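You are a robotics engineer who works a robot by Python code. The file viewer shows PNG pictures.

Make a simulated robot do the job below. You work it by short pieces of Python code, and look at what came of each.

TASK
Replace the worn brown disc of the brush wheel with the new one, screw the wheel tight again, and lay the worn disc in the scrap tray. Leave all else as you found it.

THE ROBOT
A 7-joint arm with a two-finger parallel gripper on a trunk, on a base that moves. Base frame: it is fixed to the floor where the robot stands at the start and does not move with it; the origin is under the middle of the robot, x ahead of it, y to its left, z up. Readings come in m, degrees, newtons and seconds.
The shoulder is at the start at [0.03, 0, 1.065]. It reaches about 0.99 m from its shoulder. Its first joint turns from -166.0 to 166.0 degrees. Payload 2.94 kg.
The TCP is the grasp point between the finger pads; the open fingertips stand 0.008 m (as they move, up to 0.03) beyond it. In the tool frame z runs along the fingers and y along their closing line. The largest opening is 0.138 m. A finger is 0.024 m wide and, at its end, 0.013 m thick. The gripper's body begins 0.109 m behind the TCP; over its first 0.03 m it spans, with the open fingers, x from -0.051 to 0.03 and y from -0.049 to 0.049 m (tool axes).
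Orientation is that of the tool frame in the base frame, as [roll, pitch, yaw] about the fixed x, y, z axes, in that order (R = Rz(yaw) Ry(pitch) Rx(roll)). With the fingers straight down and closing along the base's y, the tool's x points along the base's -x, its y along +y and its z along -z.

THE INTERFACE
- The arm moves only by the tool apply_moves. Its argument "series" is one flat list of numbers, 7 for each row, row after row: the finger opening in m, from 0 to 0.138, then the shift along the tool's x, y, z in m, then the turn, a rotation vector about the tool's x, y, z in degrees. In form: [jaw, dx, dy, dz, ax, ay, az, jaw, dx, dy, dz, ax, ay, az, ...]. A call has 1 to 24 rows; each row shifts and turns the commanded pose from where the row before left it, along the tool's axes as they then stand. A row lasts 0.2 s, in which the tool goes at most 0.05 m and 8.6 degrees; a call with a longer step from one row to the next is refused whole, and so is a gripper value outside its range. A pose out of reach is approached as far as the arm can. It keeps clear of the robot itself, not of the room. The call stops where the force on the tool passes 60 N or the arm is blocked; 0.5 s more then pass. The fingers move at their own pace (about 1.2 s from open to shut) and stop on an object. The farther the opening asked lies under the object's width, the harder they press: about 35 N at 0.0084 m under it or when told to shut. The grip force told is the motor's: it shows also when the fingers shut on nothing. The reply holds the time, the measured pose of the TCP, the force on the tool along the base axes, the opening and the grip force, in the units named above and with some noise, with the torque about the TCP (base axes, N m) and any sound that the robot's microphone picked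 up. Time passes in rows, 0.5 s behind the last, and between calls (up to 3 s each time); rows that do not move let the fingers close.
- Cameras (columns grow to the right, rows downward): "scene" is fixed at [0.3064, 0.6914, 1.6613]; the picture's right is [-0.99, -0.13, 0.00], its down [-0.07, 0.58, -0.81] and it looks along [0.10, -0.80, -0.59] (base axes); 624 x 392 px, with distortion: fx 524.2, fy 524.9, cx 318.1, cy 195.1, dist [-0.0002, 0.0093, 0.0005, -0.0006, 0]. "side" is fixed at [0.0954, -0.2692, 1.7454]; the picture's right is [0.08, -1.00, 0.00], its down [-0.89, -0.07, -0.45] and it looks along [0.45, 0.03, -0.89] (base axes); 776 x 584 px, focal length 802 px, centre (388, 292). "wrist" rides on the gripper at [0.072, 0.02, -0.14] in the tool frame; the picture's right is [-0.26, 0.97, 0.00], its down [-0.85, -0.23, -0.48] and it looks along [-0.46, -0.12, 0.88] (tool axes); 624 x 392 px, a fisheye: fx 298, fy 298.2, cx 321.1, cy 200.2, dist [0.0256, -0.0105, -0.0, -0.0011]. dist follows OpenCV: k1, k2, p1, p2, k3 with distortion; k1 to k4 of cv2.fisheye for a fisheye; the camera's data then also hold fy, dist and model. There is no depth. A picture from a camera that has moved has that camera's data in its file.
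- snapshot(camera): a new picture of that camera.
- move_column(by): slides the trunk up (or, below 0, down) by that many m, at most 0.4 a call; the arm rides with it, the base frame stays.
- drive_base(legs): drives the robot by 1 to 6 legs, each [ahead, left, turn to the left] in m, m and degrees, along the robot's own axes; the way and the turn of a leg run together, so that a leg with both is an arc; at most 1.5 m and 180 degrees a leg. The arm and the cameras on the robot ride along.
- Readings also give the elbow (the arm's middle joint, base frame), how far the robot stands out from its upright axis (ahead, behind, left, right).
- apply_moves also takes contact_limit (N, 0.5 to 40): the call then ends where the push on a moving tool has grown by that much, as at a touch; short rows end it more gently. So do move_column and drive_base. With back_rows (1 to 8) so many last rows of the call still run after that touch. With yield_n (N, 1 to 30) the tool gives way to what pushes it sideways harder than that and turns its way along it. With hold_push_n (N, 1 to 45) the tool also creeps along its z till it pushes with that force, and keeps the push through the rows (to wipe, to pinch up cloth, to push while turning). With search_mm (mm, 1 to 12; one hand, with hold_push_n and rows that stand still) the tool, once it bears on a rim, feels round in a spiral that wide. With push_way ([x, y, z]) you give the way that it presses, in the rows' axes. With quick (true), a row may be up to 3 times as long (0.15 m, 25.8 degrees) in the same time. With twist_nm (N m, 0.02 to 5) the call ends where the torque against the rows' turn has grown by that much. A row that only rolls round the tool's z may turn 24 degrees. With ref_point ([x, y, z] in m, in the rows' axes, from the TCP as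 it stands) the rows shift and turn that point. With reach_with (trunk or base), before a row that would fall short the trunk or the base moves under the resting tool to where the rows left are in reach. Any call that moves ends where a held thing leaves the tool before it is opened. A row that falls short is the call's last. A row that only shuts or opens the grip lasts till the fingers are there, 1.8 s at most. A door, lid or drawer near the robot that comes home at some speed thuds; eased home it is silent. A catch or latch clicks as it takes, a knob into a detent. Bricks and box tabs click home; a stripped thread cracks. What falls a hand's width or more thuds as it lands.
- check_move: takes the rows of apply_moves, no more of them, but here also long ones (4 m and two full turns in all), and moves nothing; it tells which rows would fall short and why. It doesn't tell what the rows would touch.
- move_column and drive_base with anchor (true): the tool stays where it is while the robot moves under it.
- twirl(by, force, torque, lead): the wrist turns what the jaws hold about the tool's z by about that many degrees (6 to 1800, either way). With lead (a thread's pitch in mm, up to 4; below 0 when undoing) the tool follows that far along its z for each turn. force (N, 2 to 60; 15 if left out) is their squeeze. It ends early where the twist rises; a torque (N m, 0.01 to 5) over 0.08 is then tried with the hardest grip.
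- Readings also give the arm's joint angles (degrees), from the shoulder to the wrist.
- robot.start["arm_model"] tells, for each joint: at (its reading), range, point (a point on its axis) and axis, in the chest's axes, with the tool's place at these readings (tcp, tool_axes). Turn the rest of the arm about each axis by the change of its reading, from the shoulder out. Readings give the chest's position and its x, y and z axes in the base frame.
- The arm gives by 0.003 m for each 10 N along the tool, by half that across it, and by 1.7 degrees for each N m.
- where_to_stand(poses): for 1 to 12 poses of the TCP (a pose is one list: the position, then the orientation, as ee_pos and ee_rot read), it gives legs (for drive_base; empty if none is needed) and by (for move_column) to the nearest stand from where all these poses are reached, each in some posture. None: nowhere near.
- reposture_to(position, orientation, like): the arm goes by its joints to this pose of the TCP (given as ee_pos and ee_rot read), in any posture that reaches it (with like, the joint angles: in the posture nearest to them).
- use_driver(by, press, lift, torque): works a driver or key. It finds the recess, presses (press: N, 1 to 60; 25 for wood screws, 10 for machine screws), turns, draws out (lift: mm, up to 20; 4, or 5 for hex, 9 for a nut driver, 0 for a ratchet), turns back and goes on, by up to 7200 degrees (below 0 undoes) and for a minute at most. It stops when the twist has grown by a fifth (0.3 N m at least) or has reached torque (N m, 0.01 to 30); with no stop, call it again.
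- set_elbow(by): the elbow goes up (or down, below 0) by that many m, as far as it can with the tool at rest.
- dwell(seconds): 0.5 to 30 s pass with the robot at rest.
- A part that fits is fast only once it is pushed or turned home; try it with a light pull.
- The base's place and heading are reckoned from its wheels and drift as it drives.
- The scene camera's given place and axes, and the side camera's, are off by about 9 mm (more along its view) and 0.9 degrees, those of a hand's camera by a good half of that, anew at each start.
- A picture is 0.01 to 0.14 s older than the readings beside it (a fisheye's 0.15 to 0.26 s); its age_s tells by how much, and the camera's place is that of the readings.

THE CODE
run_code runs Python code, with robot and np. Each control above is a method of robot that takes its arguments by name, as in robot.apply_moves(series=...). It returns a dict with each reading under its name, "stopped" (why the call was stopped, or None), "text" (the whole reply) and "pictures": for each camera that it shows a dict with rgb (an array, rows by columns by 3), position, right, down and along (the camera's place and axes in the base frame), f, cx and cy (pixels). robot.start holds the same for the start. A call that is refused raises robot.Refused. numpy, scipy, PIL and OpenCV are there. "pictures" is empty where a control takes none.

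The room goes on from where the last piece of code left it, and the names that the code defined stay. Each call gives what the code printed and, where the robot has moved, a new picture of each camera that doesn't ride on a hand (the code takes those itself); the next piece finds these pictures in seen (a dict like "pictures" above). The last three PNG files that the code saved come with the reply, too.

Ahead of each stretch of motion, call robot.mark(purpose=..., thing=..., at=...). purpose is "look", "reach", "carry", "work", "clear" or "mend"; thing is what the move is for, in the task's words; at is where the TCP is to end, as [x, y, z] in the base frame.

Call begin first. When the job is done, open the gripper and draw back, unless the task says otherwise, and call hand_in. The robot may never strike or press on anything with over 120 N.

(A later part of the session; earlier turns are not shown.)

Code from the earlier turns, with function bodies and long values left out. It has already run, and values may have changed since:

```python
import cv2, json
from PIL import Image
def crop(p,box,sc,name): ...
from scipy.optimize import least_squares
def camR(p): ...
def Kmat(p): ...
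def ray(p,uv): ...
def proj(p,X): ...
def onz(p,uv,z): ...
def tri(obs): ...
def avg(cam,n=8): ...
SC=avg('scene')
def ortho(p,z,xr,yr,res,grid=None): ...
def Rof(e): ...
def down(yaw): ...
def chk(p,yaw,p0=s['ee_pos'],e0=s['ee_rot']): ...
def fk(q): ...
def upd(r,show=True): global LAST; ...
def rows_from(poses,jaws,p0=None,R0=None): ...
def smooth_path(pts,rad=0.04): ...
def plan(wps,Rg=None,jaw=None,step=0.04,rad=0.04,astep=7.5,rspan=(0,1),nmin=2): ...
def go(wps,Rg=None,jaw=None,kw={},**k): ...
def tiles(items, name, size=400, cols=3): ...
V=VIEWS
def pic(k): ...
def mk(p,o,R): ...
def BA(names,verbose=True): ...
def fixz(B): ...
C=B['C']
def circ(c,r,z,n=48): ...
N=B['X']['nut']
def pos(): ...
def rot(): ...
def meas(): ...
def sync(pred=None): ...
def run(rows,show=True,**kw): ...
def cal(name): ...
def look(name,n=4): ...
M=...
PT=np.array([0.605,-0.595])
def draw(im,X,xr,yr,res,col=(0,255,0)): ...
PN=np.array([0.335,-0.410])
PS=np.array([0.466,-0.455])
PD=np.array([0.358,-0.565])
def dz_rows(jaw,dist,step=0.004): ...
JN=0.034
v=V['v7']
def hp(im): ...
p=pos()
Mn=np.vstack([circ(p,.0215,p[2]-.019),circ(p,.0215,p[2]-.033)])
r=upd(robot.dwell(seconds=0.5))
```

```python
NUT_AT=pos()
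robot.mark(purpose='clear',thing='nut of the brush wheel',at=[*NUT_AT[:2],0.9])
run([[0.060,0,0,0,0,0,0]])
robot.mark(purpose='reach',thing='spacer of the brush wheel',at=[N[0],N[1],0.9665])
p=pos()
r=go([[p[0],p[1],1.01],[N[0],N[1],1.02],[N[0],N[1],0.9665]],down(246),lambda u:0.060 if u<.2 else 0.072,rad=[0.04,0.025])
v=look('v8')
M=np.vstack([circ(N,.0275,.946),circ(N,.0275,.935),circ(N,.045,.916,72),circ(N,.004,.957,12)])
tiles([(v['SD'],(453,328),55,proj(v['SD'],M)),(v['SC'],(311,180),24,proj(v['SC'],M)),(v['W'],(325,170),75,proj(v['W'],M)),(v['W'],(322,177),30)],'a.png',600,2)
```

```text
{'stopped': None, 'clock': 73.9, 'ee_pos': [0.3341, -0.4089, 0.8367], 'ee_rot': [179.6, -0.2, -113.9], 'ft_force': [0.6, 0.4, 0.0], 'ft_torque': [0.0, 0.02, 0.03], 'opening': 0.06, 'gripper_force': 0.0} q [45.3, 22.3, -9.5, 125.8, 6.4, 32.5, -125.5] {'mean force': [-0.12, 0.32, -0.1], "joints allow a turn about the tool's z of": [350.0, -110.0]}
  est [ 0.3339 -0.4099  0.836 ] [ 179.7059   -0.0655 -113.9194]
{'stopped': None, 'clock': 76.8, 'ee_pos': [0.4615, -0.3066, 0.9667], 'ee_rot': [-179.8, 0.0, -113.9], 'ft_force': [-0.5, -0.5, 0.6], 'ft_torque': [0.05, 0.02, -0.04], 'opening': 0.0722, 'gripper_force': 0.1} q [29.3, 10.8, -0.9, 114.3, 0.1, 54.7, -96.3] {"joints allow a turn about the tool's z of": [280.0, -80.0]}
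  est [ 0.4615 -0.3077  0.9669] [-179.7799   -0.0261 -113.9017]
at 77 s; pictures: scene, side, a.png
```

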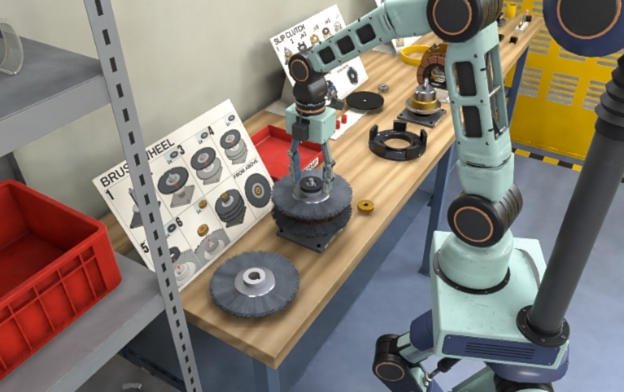

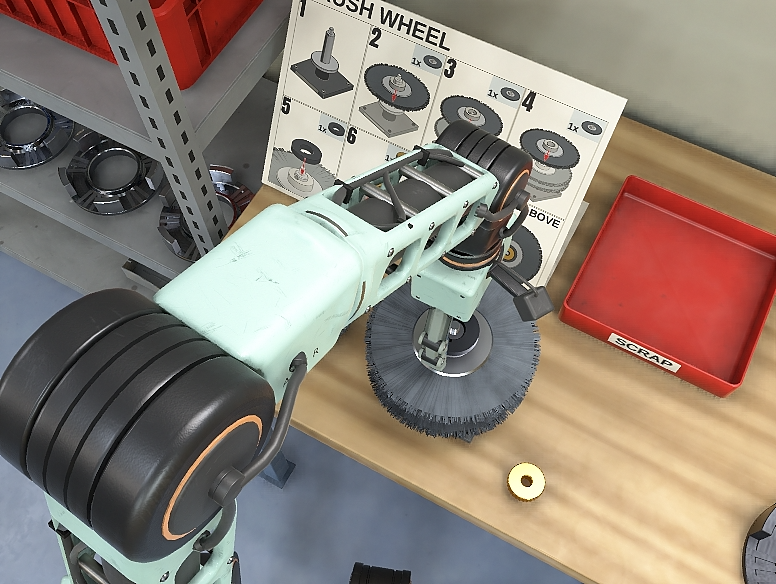

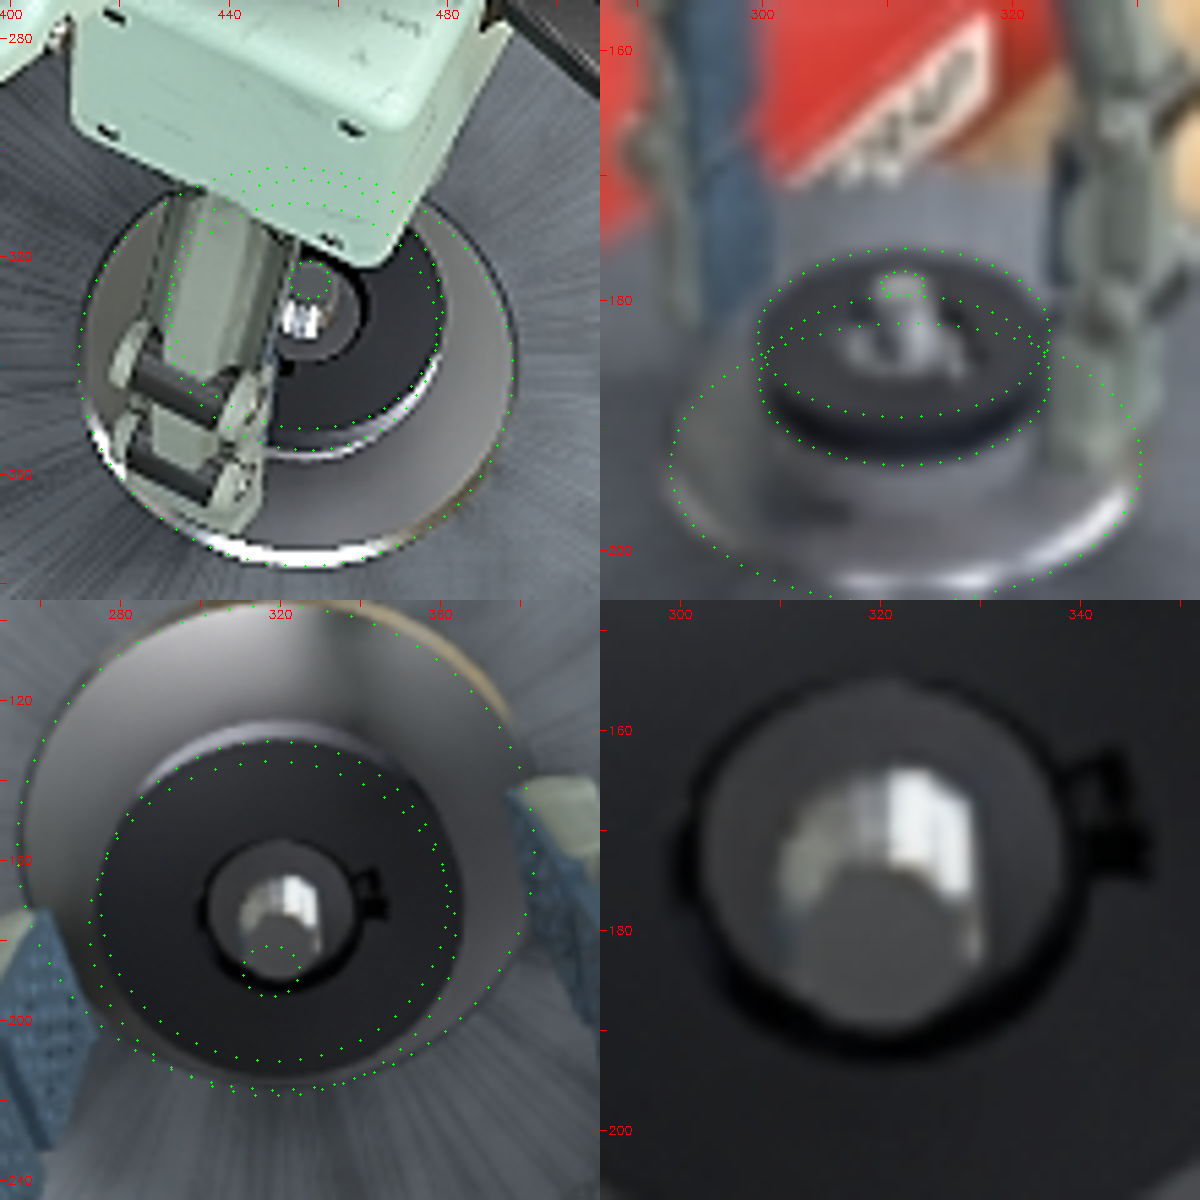

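```python
from scipy.ndimage import map_coordinates, gaussian_filter1d
def samp(p,X):
    u=proj(p,X.reshape(-1,3))-0.5; im=p['rgb'].astype(float)
    return np.stack([map_coordinates(im[...,k],[u[:,1],u[:,0]],order=3,mode='nearest') for k in range(3)],-1).reshape(X.shape[:-1]+(3,))
def fitc(p,c,r,z,w=0.002,arc=(0,360),sign=0,it=3,n=90):
    c=np.array(c[:2],float)
    for k in range(it):
        a=np.radians(np.linspace(arc[0],arc[1],n,endpoint=False));rr=r+np.linspace(-w,w,41)
        X=np.stack([c[0]+np.cos(a)[:,None]*rr,c[1]+np.sin(a)[:,None]*rr,np.full((n,41),z)],-1)
        g=gaussian_filter1d(np.sqrt(np.clip(samp(p,X),0,None)),1.5,axis=1,order=1,mode='nearest')
        m=np.linalg.norm(g,axis=2) if sign==0 else sign*g.sum(2)
        j=m.argmax(1);E=X[np.arange(n),j]
        so=least_squares(lambda x:np.hypot(E[:,0]-x[0],E[:,1]-x[1])-x[2],[*c,r],loss='cauchy',f_scale=.00015,x_scale=.001)
        c,r=so.x[:2],so.x[2];w=max(w*.6,.0008)
    return c,r,np.median(np.abs(so.fun)),E
def orth2(p,z,c,h,size=600,gain=1,marks=None):
    t=(np.arange(size)+.5)/size*2*h-h; Y,X=np.meshgrid(c[1]-t,c[0]-t)
    im=np.clip(samp(p,np.stack([X,Y,np.full(X.shape,z)],-1))*gain,0,255).astype(np.uint8)
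    if marks is not None:
        for q in marks: cv2.circle(im,(int((c[1]+h-q[1])/2/h*size),int((c[0]+h-q[0])/2/h*size)),1,(0,255,0),-1)
    return im
v=V['v8'];p=v['mpos'];print(p,v['pos'])
for nm,r0,z,arc in (('spacer',.0275,.946,(-30,160)),('shaft',.0115,.942,(0,360)),('cone',.045,.917,(170,320)),('stud',.0055,.956,(0,360))):
    c,r,e,E=fitc(v['W'],N,r0,z,arc=arc,sign=-1 if nm=='shaft' else 0);print(nm,c,r,e,'rel',c-p[:2])
c,r,e,E=fitc(v['W'],N,.0115,.942,sign=-1)
mk1=[[c[0]+t*np.cos(np.radians(156)),c[1]+t*np.sin(np.radians(156))] for t in np.arange(0,.025,.001)]
Image.fromarray(np.hstack([orth2(v['W'],.942,c,.03,gain=2.5,marks=mk1),orth2(v['W'],.946,c,.03,gain=2.5,marks=mk1)])).save('a.png')
for k in ('v4','v5','v6'):
    w=V[k];yw=w['mR'].as_euler('xyz',degrees=True)[2];c,r,e,E=fitc(w['W'],N,.045,.917,arc=(yw-70,yw+90));print(k,c,r,e,w['mpos']-w['pos'])
```

```text
[ 0.4615 -0.3077  0.9669] [ 0.4615 -0.3066  0.9667]
spacer [ 0.4627 -0.3138] 0.03036410542967465 0.00022556771424481724 rel [ 0.0012 -0.0061]
shaft [ 0.4636 -0.3087] 0.013748372936736421 0.00032972310209736667 rel [ 0.0022 -0.001 ]
cone [ 0.4626 -0.3093] 0.044385029701565444 7.596799682707198e-05 rel [ 0.0011 -0.0016]
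stud [ 0.4613 -0.3104] 0.00539695141598056 0.00022990869373009206 rel [-0.0002 -0.0027]
v4 [ 0.4647 -0.3098] 0.04465034240465149 0.00012155245400304049 [-0.0001 -0.      0.0007]
v5 [ 0.465  -0.3106] 0.04495059704519924 0.00011833141900343541 [0.0001 0.0009 0.0003]
v6 [ 0.464  -0.3085] 0.04520803406328084 0.0002963312944403197 [ 0.0001 -0.0009  0.0001]
at 77 s; pictures: a.png
```

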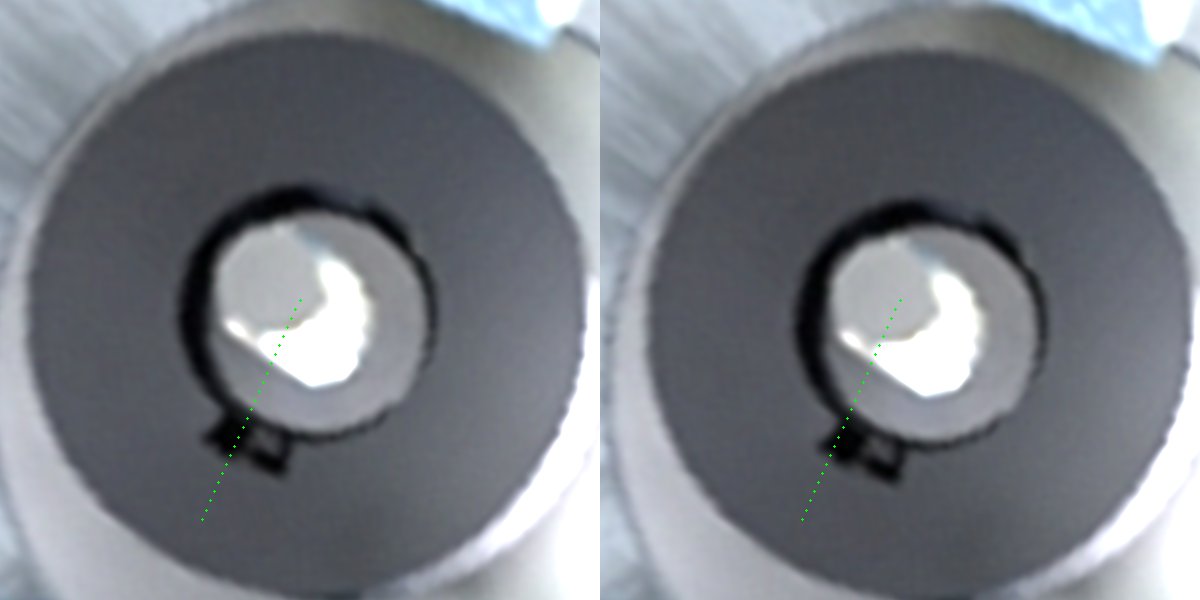

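```python
JS=0.045
d=rot().inv().apply([0.0006,-0.0022,0])
r=run([[0.064,*d,0,0,0],[JS,0,0,0,0,0,0],[JS,0,0,0,0,0,0]])
v=look('v9');SP_GRIP=(pos(),rot())
tiles([(v['SD'],(453,328),55),(v['SC'],(311,180),24),(v['W'],(325,170),75),(v['W'],(322,177),30)],'a.png',600,2)
if 0.05<r['opening']<0.058:
    robot.mark(purpose='carry',thing='spacer of the brush wheel',at=[*PS,0.832])
    r=run(dz_rows(JS,-0.028,0.005),contact_limit=12)
    v=look('v10')
    tiles([(v['SD'],(453,328),55),(v['SC'],(311,180),24),(v['W'],(325,170),75),(v['W'],(322,177),30)],'b.png',600,2)
```

```text
{'stopped': None, 'clock': 78.0, 'ee_pos': [0.4632, -0.31, 0.9665], 'ee_rot': [-179.9, 0.0, -114.0], 'ft_force': [-1.1, 0.4, 0.4], 'ft_torque': [0.05, 0.01, 0.02], 'opening': 0.0554, 'gripper_force': 35.2} q [29.5, 11.2, -0.9, 113.8, 0.2, 54.9, -96.5] {'mean force': [-1.19, -0.26, -0.18], "joints allow a turn about the tool's z of": [280.0, -80.0]}
  est [ 0.4627 -0.31    0.967 ] [-179.802    -0.0145 -113.9409]
{'stopped': None, 'clock': 79.7, 'ee_pos': [0.4651, -0.3094, 0.9948], 'ee_rot': [-179.8, 0.1, -114.0], 'ft_force': [-0.2, -0.4, -1.2], 'ft_torque': [0.0, -0.01, 0.03], 'opening': 0.0554, 'gripper_force': 35.1} q [29.5, 9.2, -1.0, 111.3, 0.2, 59.3, -96.6] {"joints allow a turn about the tool's z of": [270.0, -80.0]}
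  est [ 0.4635 -0.3101  0.9954] [-179.7736    0.0205 -113.9679]
at 80 s; pictures: scene, side, a.png, b.png
```

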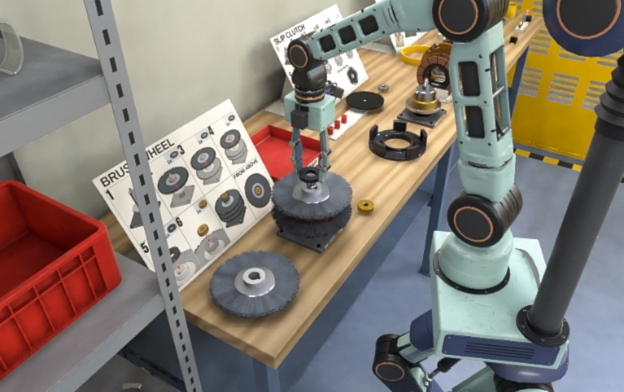

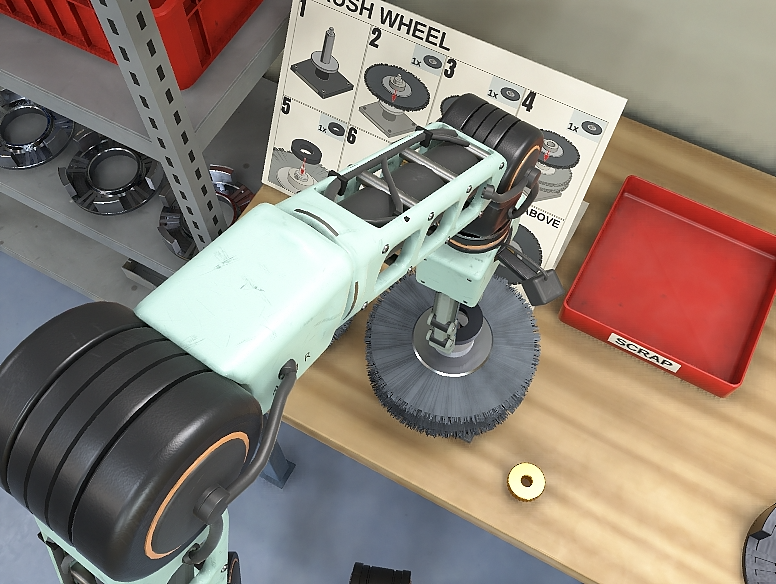

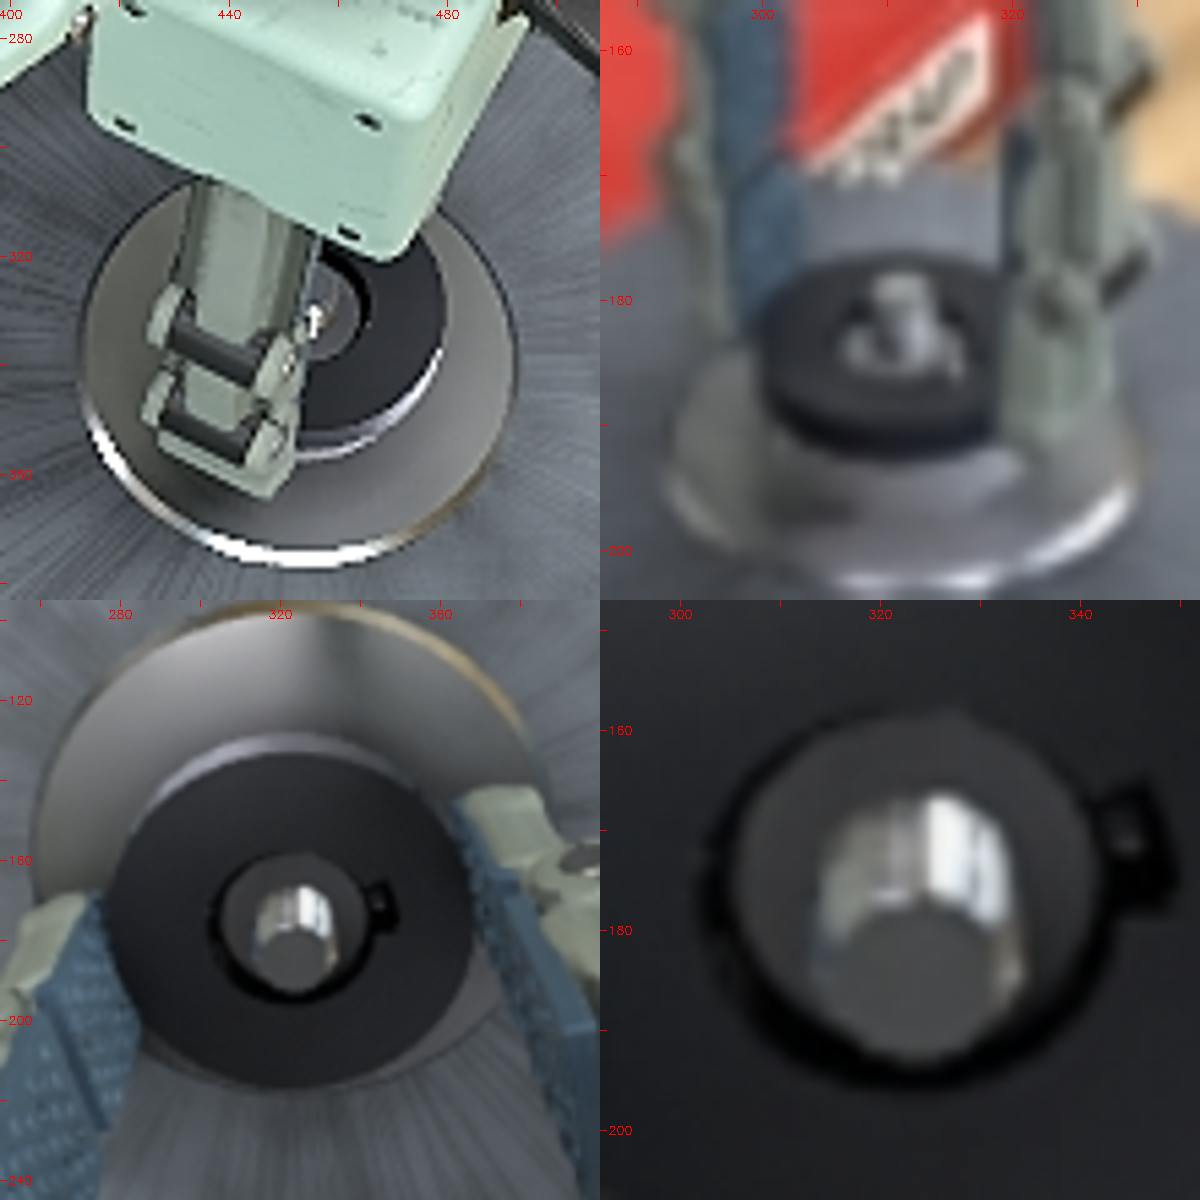

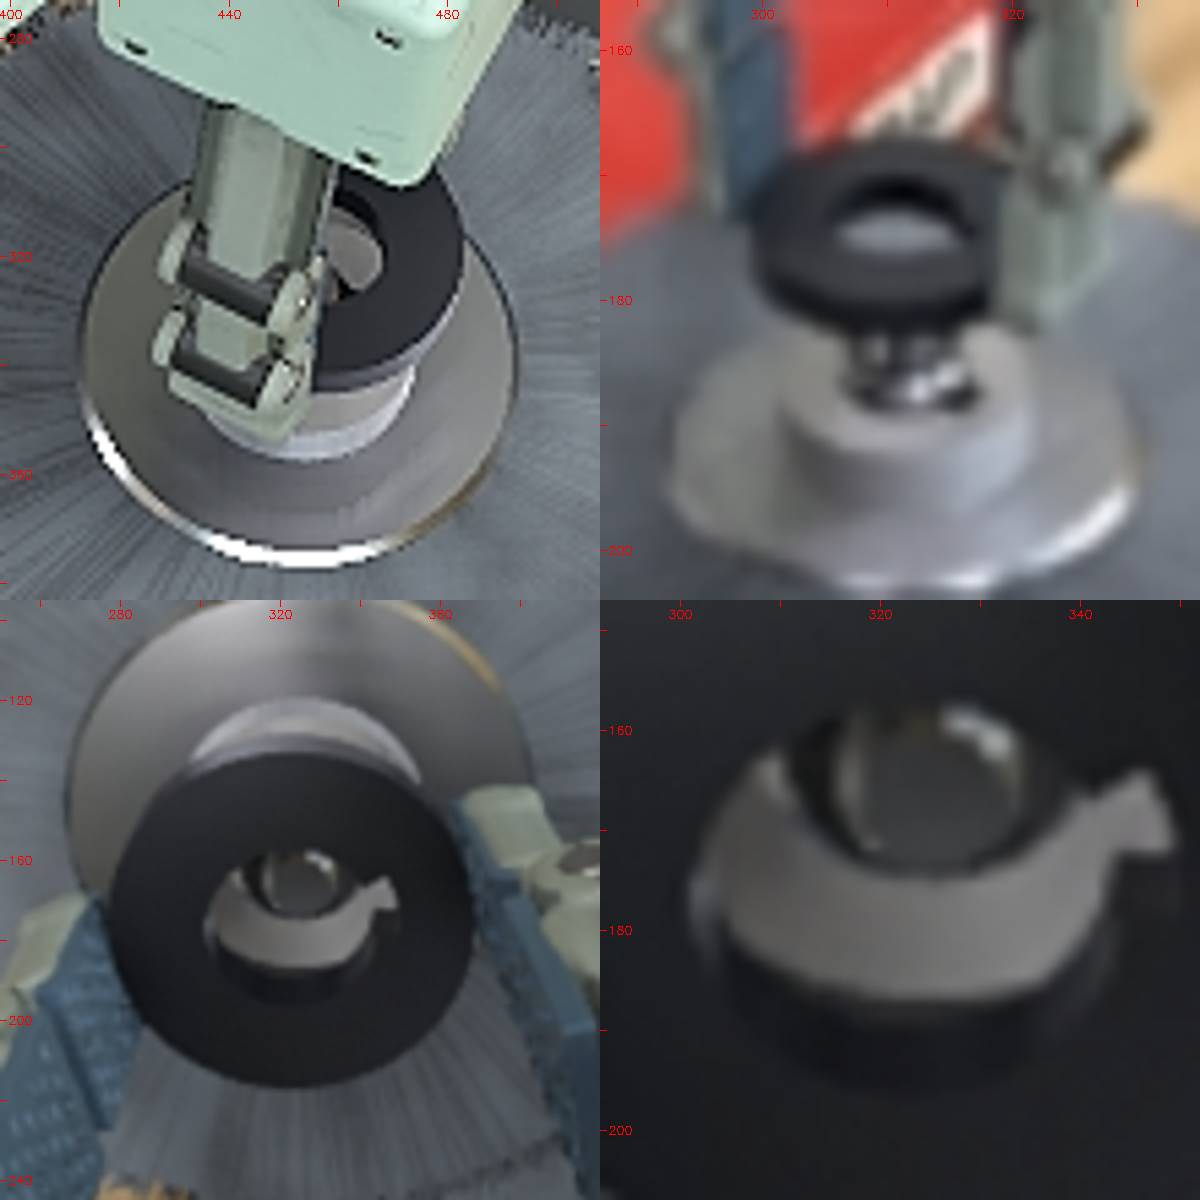

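```python
p=pos()
r=go([[p[0],p[1],1.01],[*PS,0.995],[*PS,0.840]],down(246),JS,rad=[0.015,0.03])
if not r['stopped']: r=run(dz_rows(JS,0.018,0.002),contact_limit=3)
v=look('v11');crop(v['W'],(0,0,624,392),2,'a.png')
tiles([(v['SD'],(453,328),45),(v['SC'],(311,185),24)],'b.png',600,2)
```

```text
{'stopped': None, 'clock': 82.1, 'ee_pos': [0.4663, -0.4562, 0.8384], 'ee_rot': [-179.8, 0.1, -114.0], 'ft_force': [0.1, -0.1, -0.9], 'ft_torque': [-0.03, 0.02, -0.02], 'opening': 0.0554, 'gripper_force': 34.7} q [41.6, 35.1, -4.2, 101.2, 3.6, 43.5, -113.6] {"joints allow a turn about the tool's z of": [330.0, -110.0]}
  est [ 0.4664 -0.456   0.8394] [-179.8624    0.0147 -113.9988]
{'stopped': "stopped in row 6: the force on the tool changed by as much as was asked; the commanded pose now lies on the row's line, as far along as the tool got", 'clock': 83.9, 'ee_pos': [0.4648, -0.4553, 0.8319], 'ee_rot': [-179.8, 0.1, -114.0], 'ft_force': [-0.7, -0.4, 1.6], 'ft_torque': [0.01, 0.03, -0.01], 'opening': 0.0554, 'gripper_force': 34.6} q [41.6, 35.9, -4.1, 101.3, 3.6, 42.7, -113.5] {"joints allow a turn about the tool's z of": [330.0, -110.0], 'stopped in row 6': "the force on the tool changed by as much as was asked; the commanded pose now lies on the row's line, as far along as the tool got"}
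  est [ 0.4648 -0.4563  0.832 ] [-179.7512    0.0121 -113.944 ]
at 84 s; pictures: scene, side, a.png, b.png
```

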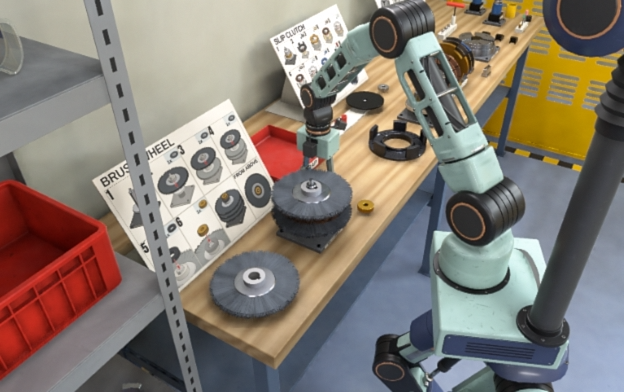

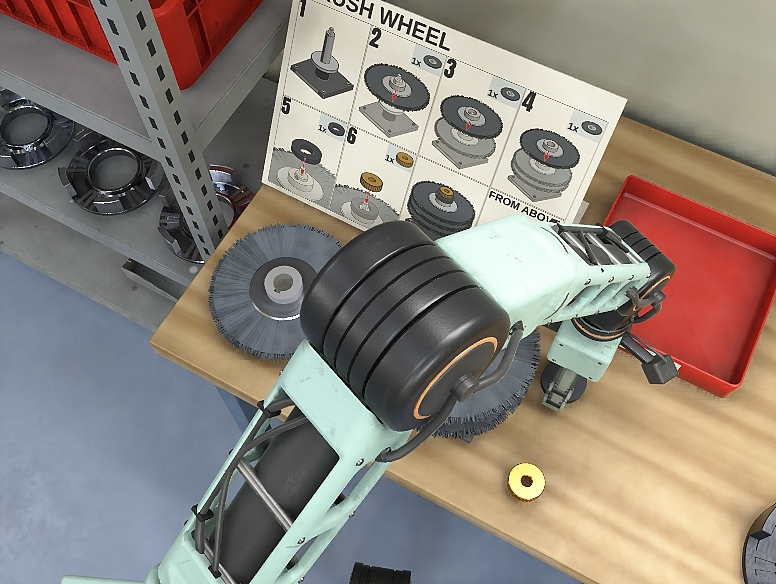

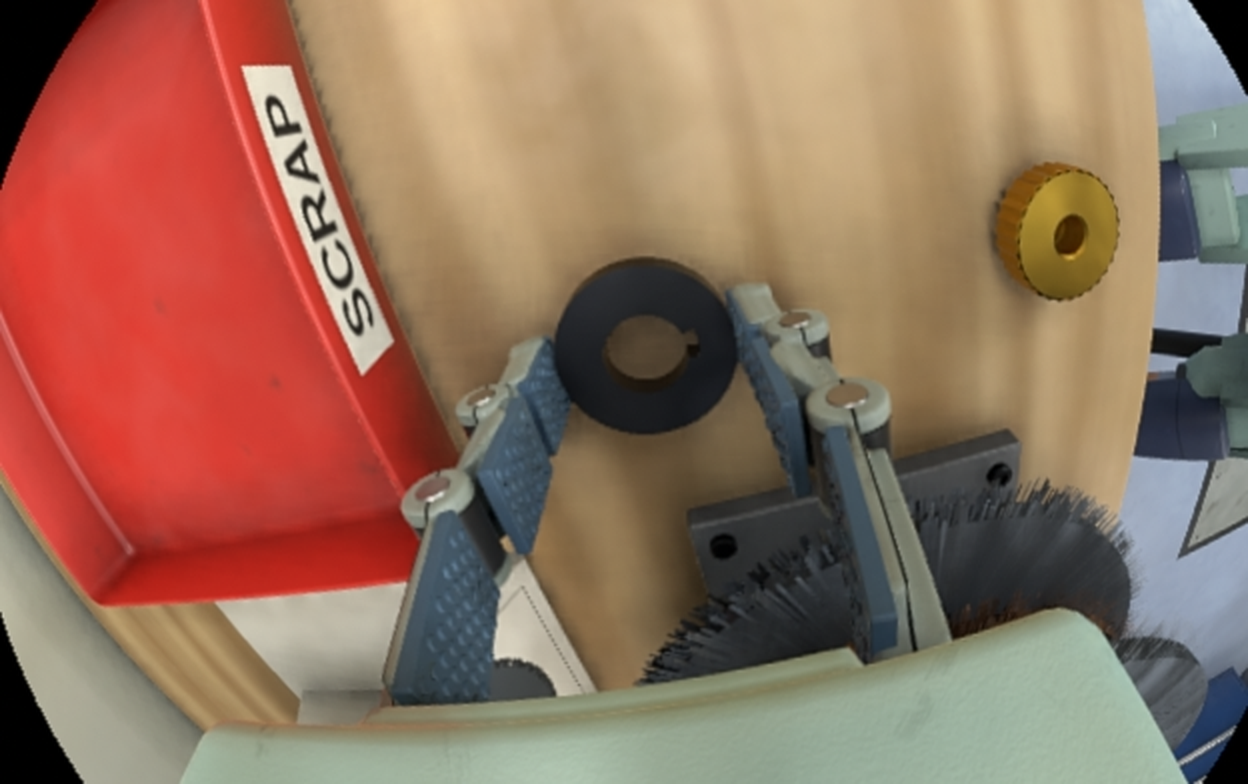

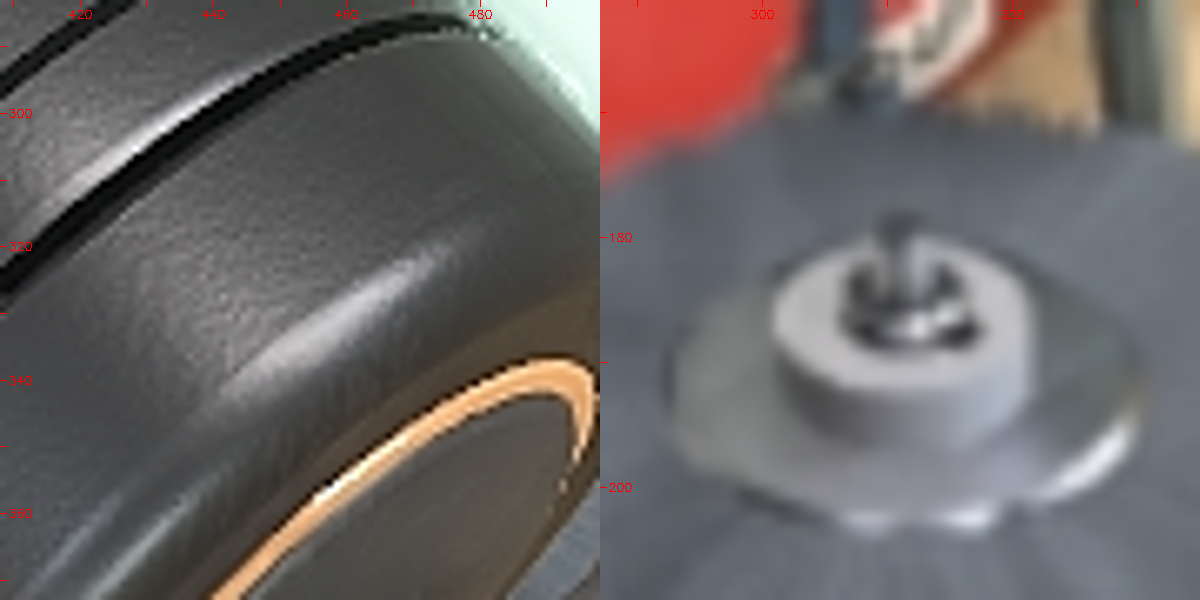

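```python
SP_AT=pos();AX=np.array([0.4632,-0.3097])
robot.mark(purpose='clear',thing='spacer of the brush wheel',at=[*SP_AT[:2],0.9])
run([[0.068,0,0,0,0,0,0]])
robot.mark(purpose='reach',thing='top grey disc of the brush wheel',at=[*AX,0.954])
p=pos()
r=go([[p[0],p[1],1.0],[*AX,1.015],[*AX,0.954]],down(246),0.068,rad=[0.04,0.025])
v=look('v12')
M=np.vstack([circ(AX,.024,.935),circ(AX,.024,.921),circ(AX,.045,.917,72),circ(AX,.0125,.935,24)])
tiles([(v['SD'],(453,328),55,proj(v['SD'],M)),(v['SC'],(311,185),24,proj(v['SC'],M)),(v['W'],(325,170),75,proj(v['W'],M)),(v['W'],(322,177),30)],'a.png',600,2)
def tfit(v,r0,z,c=(0,0),**k):
    c,r,e,E=fitc(v['WT'],c,r0,z,**k);return c,r,e
for z in (.017,.019,.021): print(z,tfit(v,.024,z,w=.003,arc=(90,300)))
print('cone',tfit(v,.045,.037,w=.003,arc=(-50,70)))
```

```text
{'stopped': None, 'clock': 84.4, 'ee_pos': [0.4648, -0.4553, 0.8318], 'ee_rot': [-179.8, 0.1, -114.0], 'ft_force': [-0.1, -0.4, 0.6], 'ft_torque': [-0.01, 0.03, 0.02], 'opening': 0.068, 'gripper_force': 0.1} q [41.6, 36.0, -4.1, 101.3, 3.6, 42.7, -113.5] {'mean force': [0.49, -0.19, -0.12], "joints allow a turn about the tool's z of": [330.0, -110.0]}
  est [ 0.4648 -0.4563  0.832 ] [-179.7554    0.0134 -113.9435]
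{'stopped': None, 'clock': 87.1, 'ee_pos': [0.4651, -0.3092, 0.9532], 'ee_rot': [179.8, 0.0, -114.0], 'ft_force': [-0.2, 0.4, 0.4], 'ft_torque': [0.0, -0.01, 0.0], 'opening': 0.0679, 'gripper_force': 0.0} q [30.1, 12.8, 0.0, 114.4, -0.1, 53.1, -96.0] {"joints allow a turn about the tool's z of": [320.0, -80.0]}
  est [ 0.4638 -0.3095  0.9536] [ 179.9155   -0.0289 -114.0112]
0.017 (array([0.0018, 0.0022]), np.float64(0.023855335935668), np.float64(9.05188768446797e-05))
0.019 (array([0.001, 0.002]), np.float64(0.02415550205723225), np.float64(8.088542543352797e-05))
0.021 (array([0.0001, 0.0017]), np.float64(0.024457983823399775), np.float64(0.00010181709500788408))
cone (array([-0.0026,  0.0026]), np.float64(0.04713524185125528), np.float64(0.00020617260159832076))
at 87 s; pictures: scene, side, a.png
```

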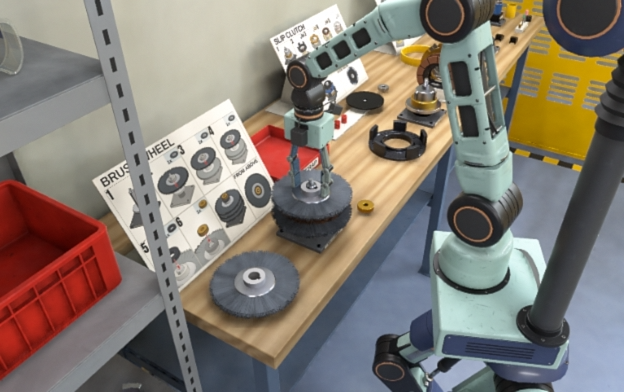

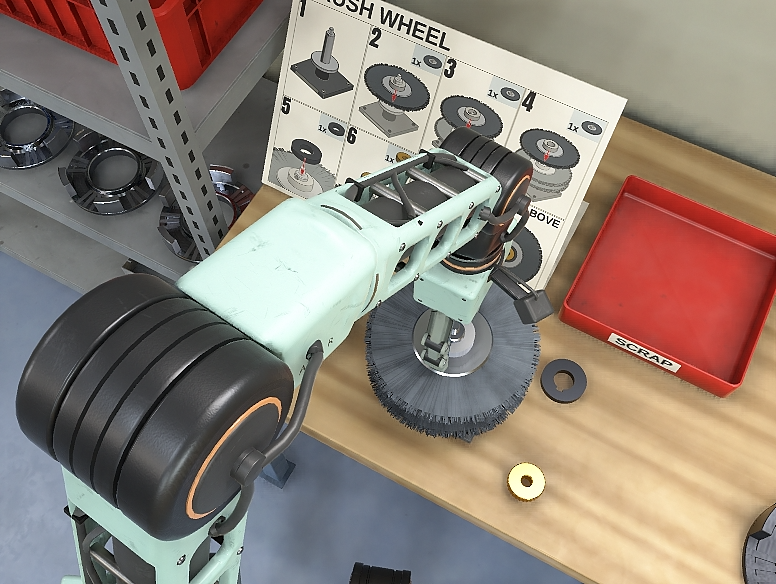

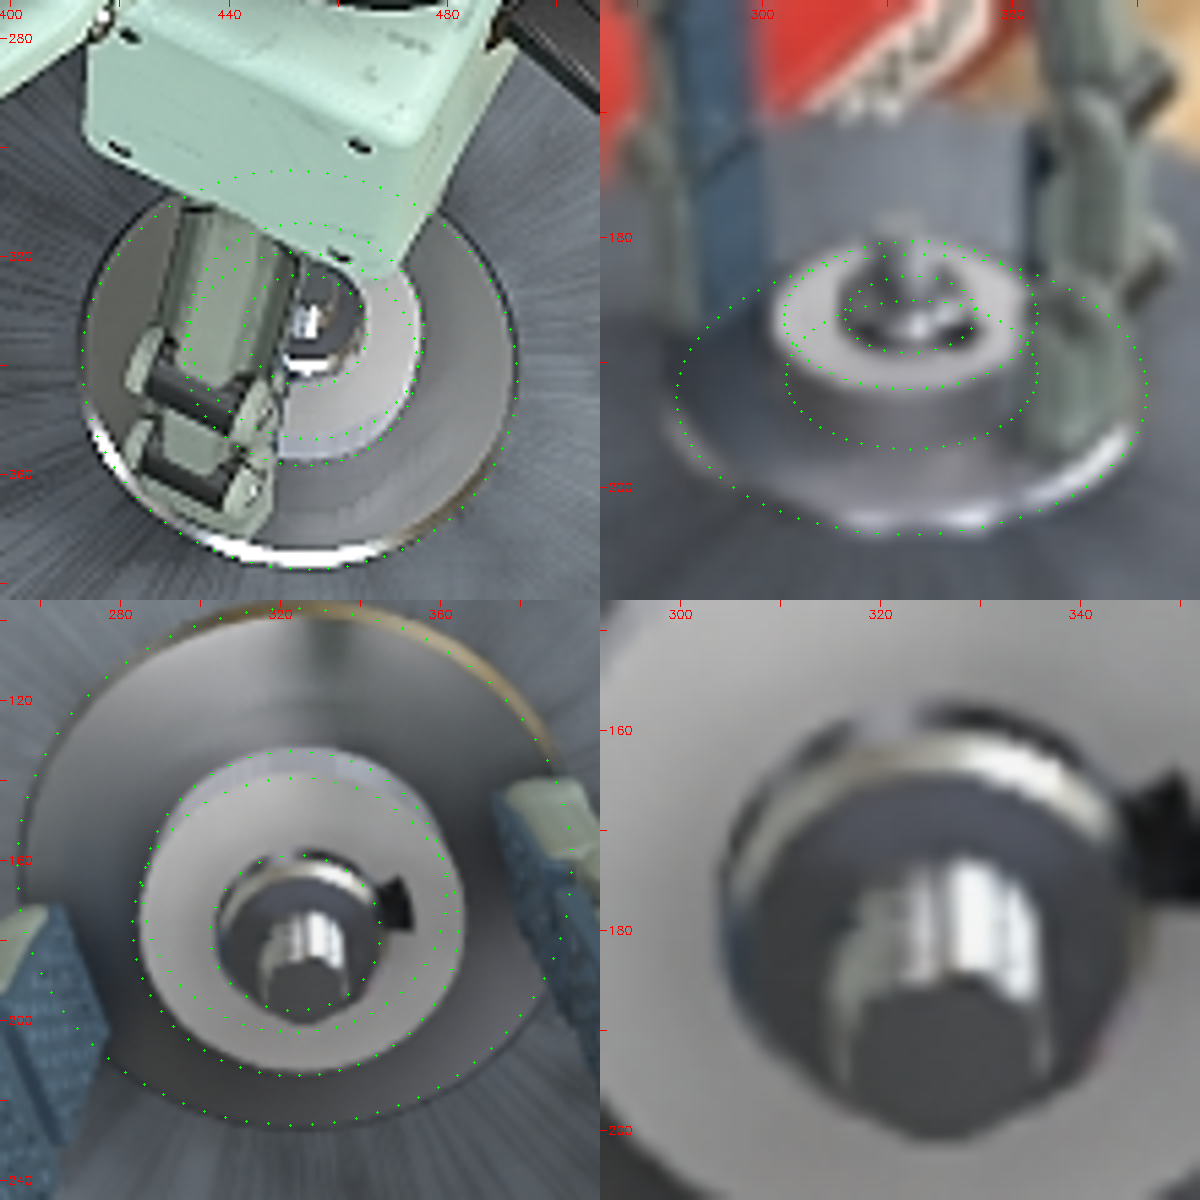

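```python
print('spacer in hand',tfit(V['v11'],.0275,.022,arc=(90,300)),'nut',tfit(V['v7'],.0215,.020,arc=(90,300)))
JH=0.036
r=run([[0.058,0.0008,0.0012,0,0,0,0],[JH,0,0,0,0,0,0],[JH,0,0,0,0,0,0]])
v=look('v13');TD_GRIP=(pos(),rot());print(tfit(v,.024,.018,arc=(100,260)))
if 0.044<r['opening']<0.051:
    robot.mark(purpose='carry',thing='top grey disc of the brush wheel',at=[*PD,0.859])
    r=run(dz_rows(JH,-0.075,0.005),contact_limit=20)
    v=look('v14');print(tfit(v,.024,.018,arc=(100,260)))
    tiles([(v['SD'],(453,310),100),(v['SC'],(311,180),50),(v['W'],(325,170),75),(v['W'],(322,177),30)],'b.png',600,2)
```

```text
spacer in hand (array([-0.0001,  0.0001]), np.float64(0.027557895041951608), np.float64(0.00011535081787750721)) nut (array([-0.0015, -0.0003]), np.float64(0.02131136350865829), np.float64(0.0002073917397472473))
{'stopped': None, 'clock': 88.1, 'ee_pos': [0.464, -0.3088, 0.9531], 'ee_rot': [179.7, 0.0, -114.0], 'ft_force': [-0.9, 1.1, 0.0], 'ft_torque': [0.02, 0.02, 0.02], 'opening': 0.0481, 'gripper_force': 35.3} q [30.2, 12.6, 0.0, 114.5, -0.1, 53.1, -96.1] {'mean force': [-0.53, 0.09, 0.23], "joints allow a turn about the tool's z of": [280.0, -80.0]}
  est [ 0.4628 -0.3097  0.9534] [ 179.8333   -0.0318 -114.0295]
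(array([ 0.0005, -0.    ]), np.float64(0.023994975947644586), np.float64(9.135808002131394e-05))
{'stopped': None, 'clock': 91.6, 'ee_pos': [0.4652, -0.3088, 1.0279], 'ee_rot': [179.8, 0.0, -114.0], 'ft_force': [0.4, -0.1, -3.5], 'ft_torque': [-0.03, -0.01, 0.0], 'opening': 0.0481, 'gripper_force': 34.4} q [30.0, 7.4, -0.1, 107.6, -0.1, 65.2, -96.1] {"joints allow a turn about the tool's z of": [270.0, -80.0]}
  est [ 0.4639 -0.3093  1.0284] [ 179.8103   -0.0478 -114.0049]
(array([ 0.0005, -0.    ]), np.float64(0.02399261923471063), np.float64(8.623779596743895e-05))
at 92 s; pictures: scene, side, b.png
```

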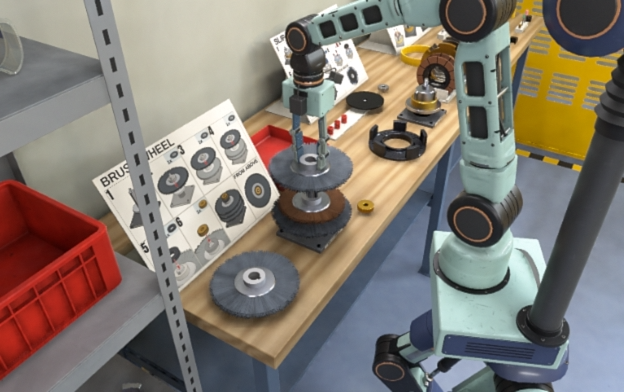

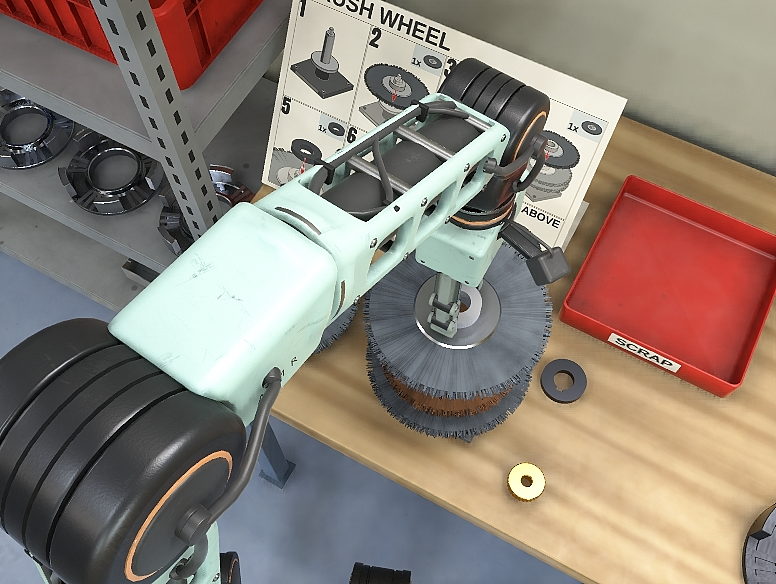

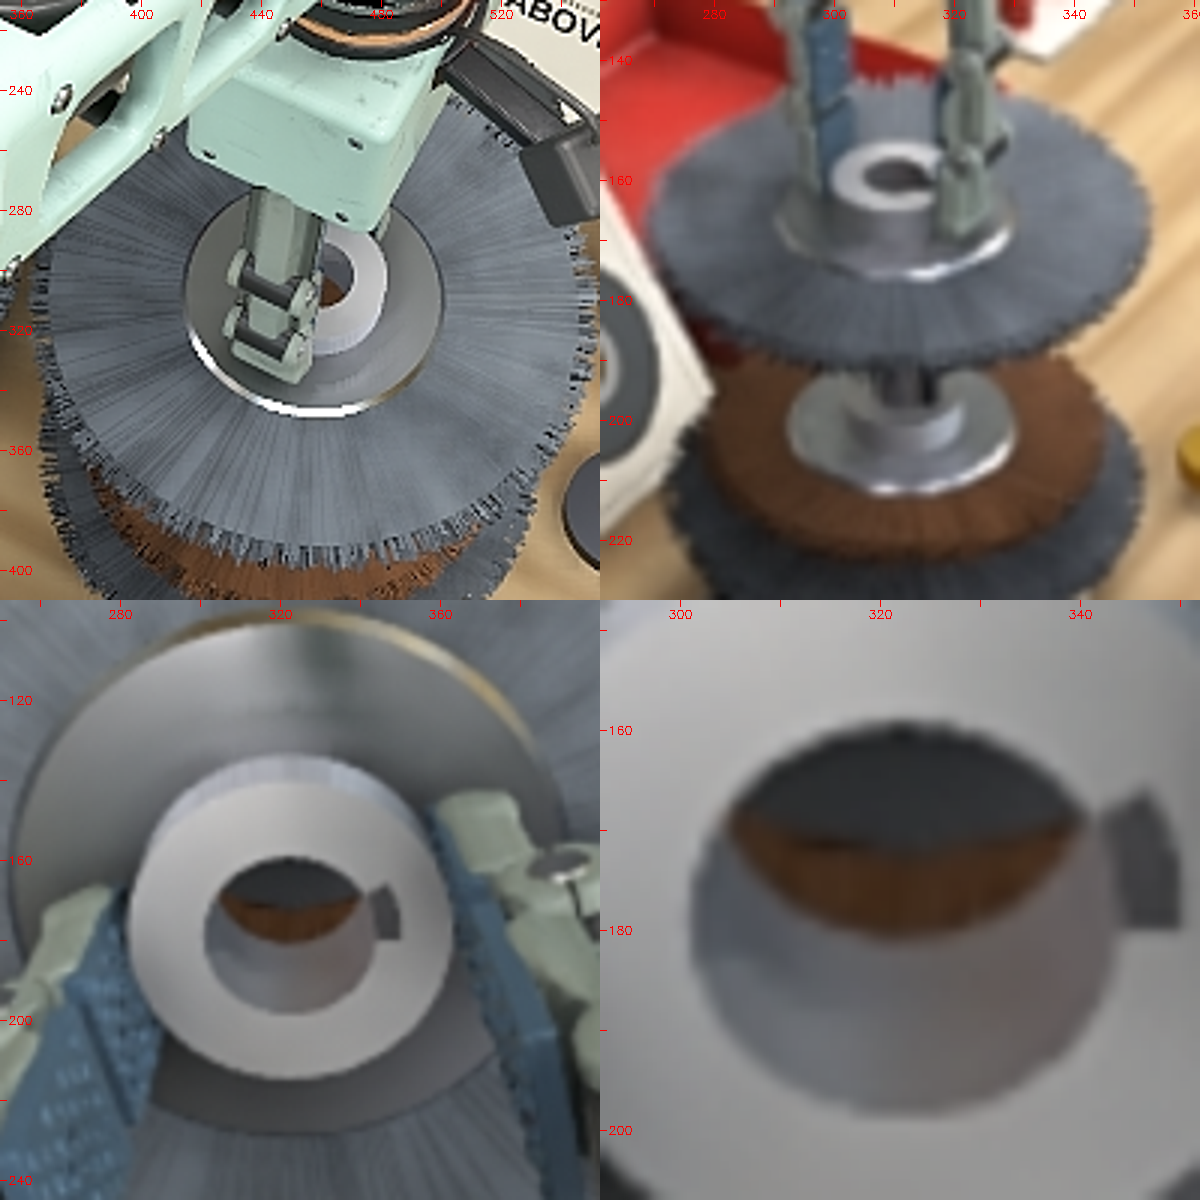

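```python
v=V['v14'];c,rb,e=tfit(v,.0125,.018,arc=(120,400));print('bore',c,rb,e)
for z in (.04,.043,.046,.05,.058): print(z-.018,np.linalg.norm(onz(v['WT'],(322.3,181.2),z)[:2]-c))
print('disc',tfit(v,.098,.038,w=.006,arc=(-40,60)))
M=np.vstack([circ(N,.024,.909),circ(N,.045,.891,72),circ(N,.083,.889,72),circ(N,.098,.863,72)])
tiles([(v['SC'],(311,200),50,proj(v['SC'],M)),(V['v1']['w'],(565,255),45),(V['v7']['W'],(250,300),50),(SC,(254,285),50)],'a.png',600,2)
xr,yr=(0.1,0.8),(-0.9,-0.15)
im=ortho(v['SD'],0.80,xr,yr,0.0008)
draw(im,np.vstack([circ(PD,.1,0,120),circ(N,.1,0,120),circ(PT,.085,0,120)]),xr,yr,.0008)
Image.fromarray(im).save('b.png');crop(v['W'],(0,0,624,392),2,'c.png')
```

```text
bore [0.0006 0.    ] 0.012618927294585285 7.818047228393826e-05
0.022000000000000002 0.011127699946979415
0.024999999999999998 0.012512609622522215
0.028 0.013897538732617905
0.032 0.015744132246565838
0.04000000000000001 0.01943736643411426
disc (array([-0.0003, -0.0002]), np.float64(0.09932391901032665), np.float64(0.0006871210482938539))
at 92 s; pictures: a.png, b.png, c.png
```

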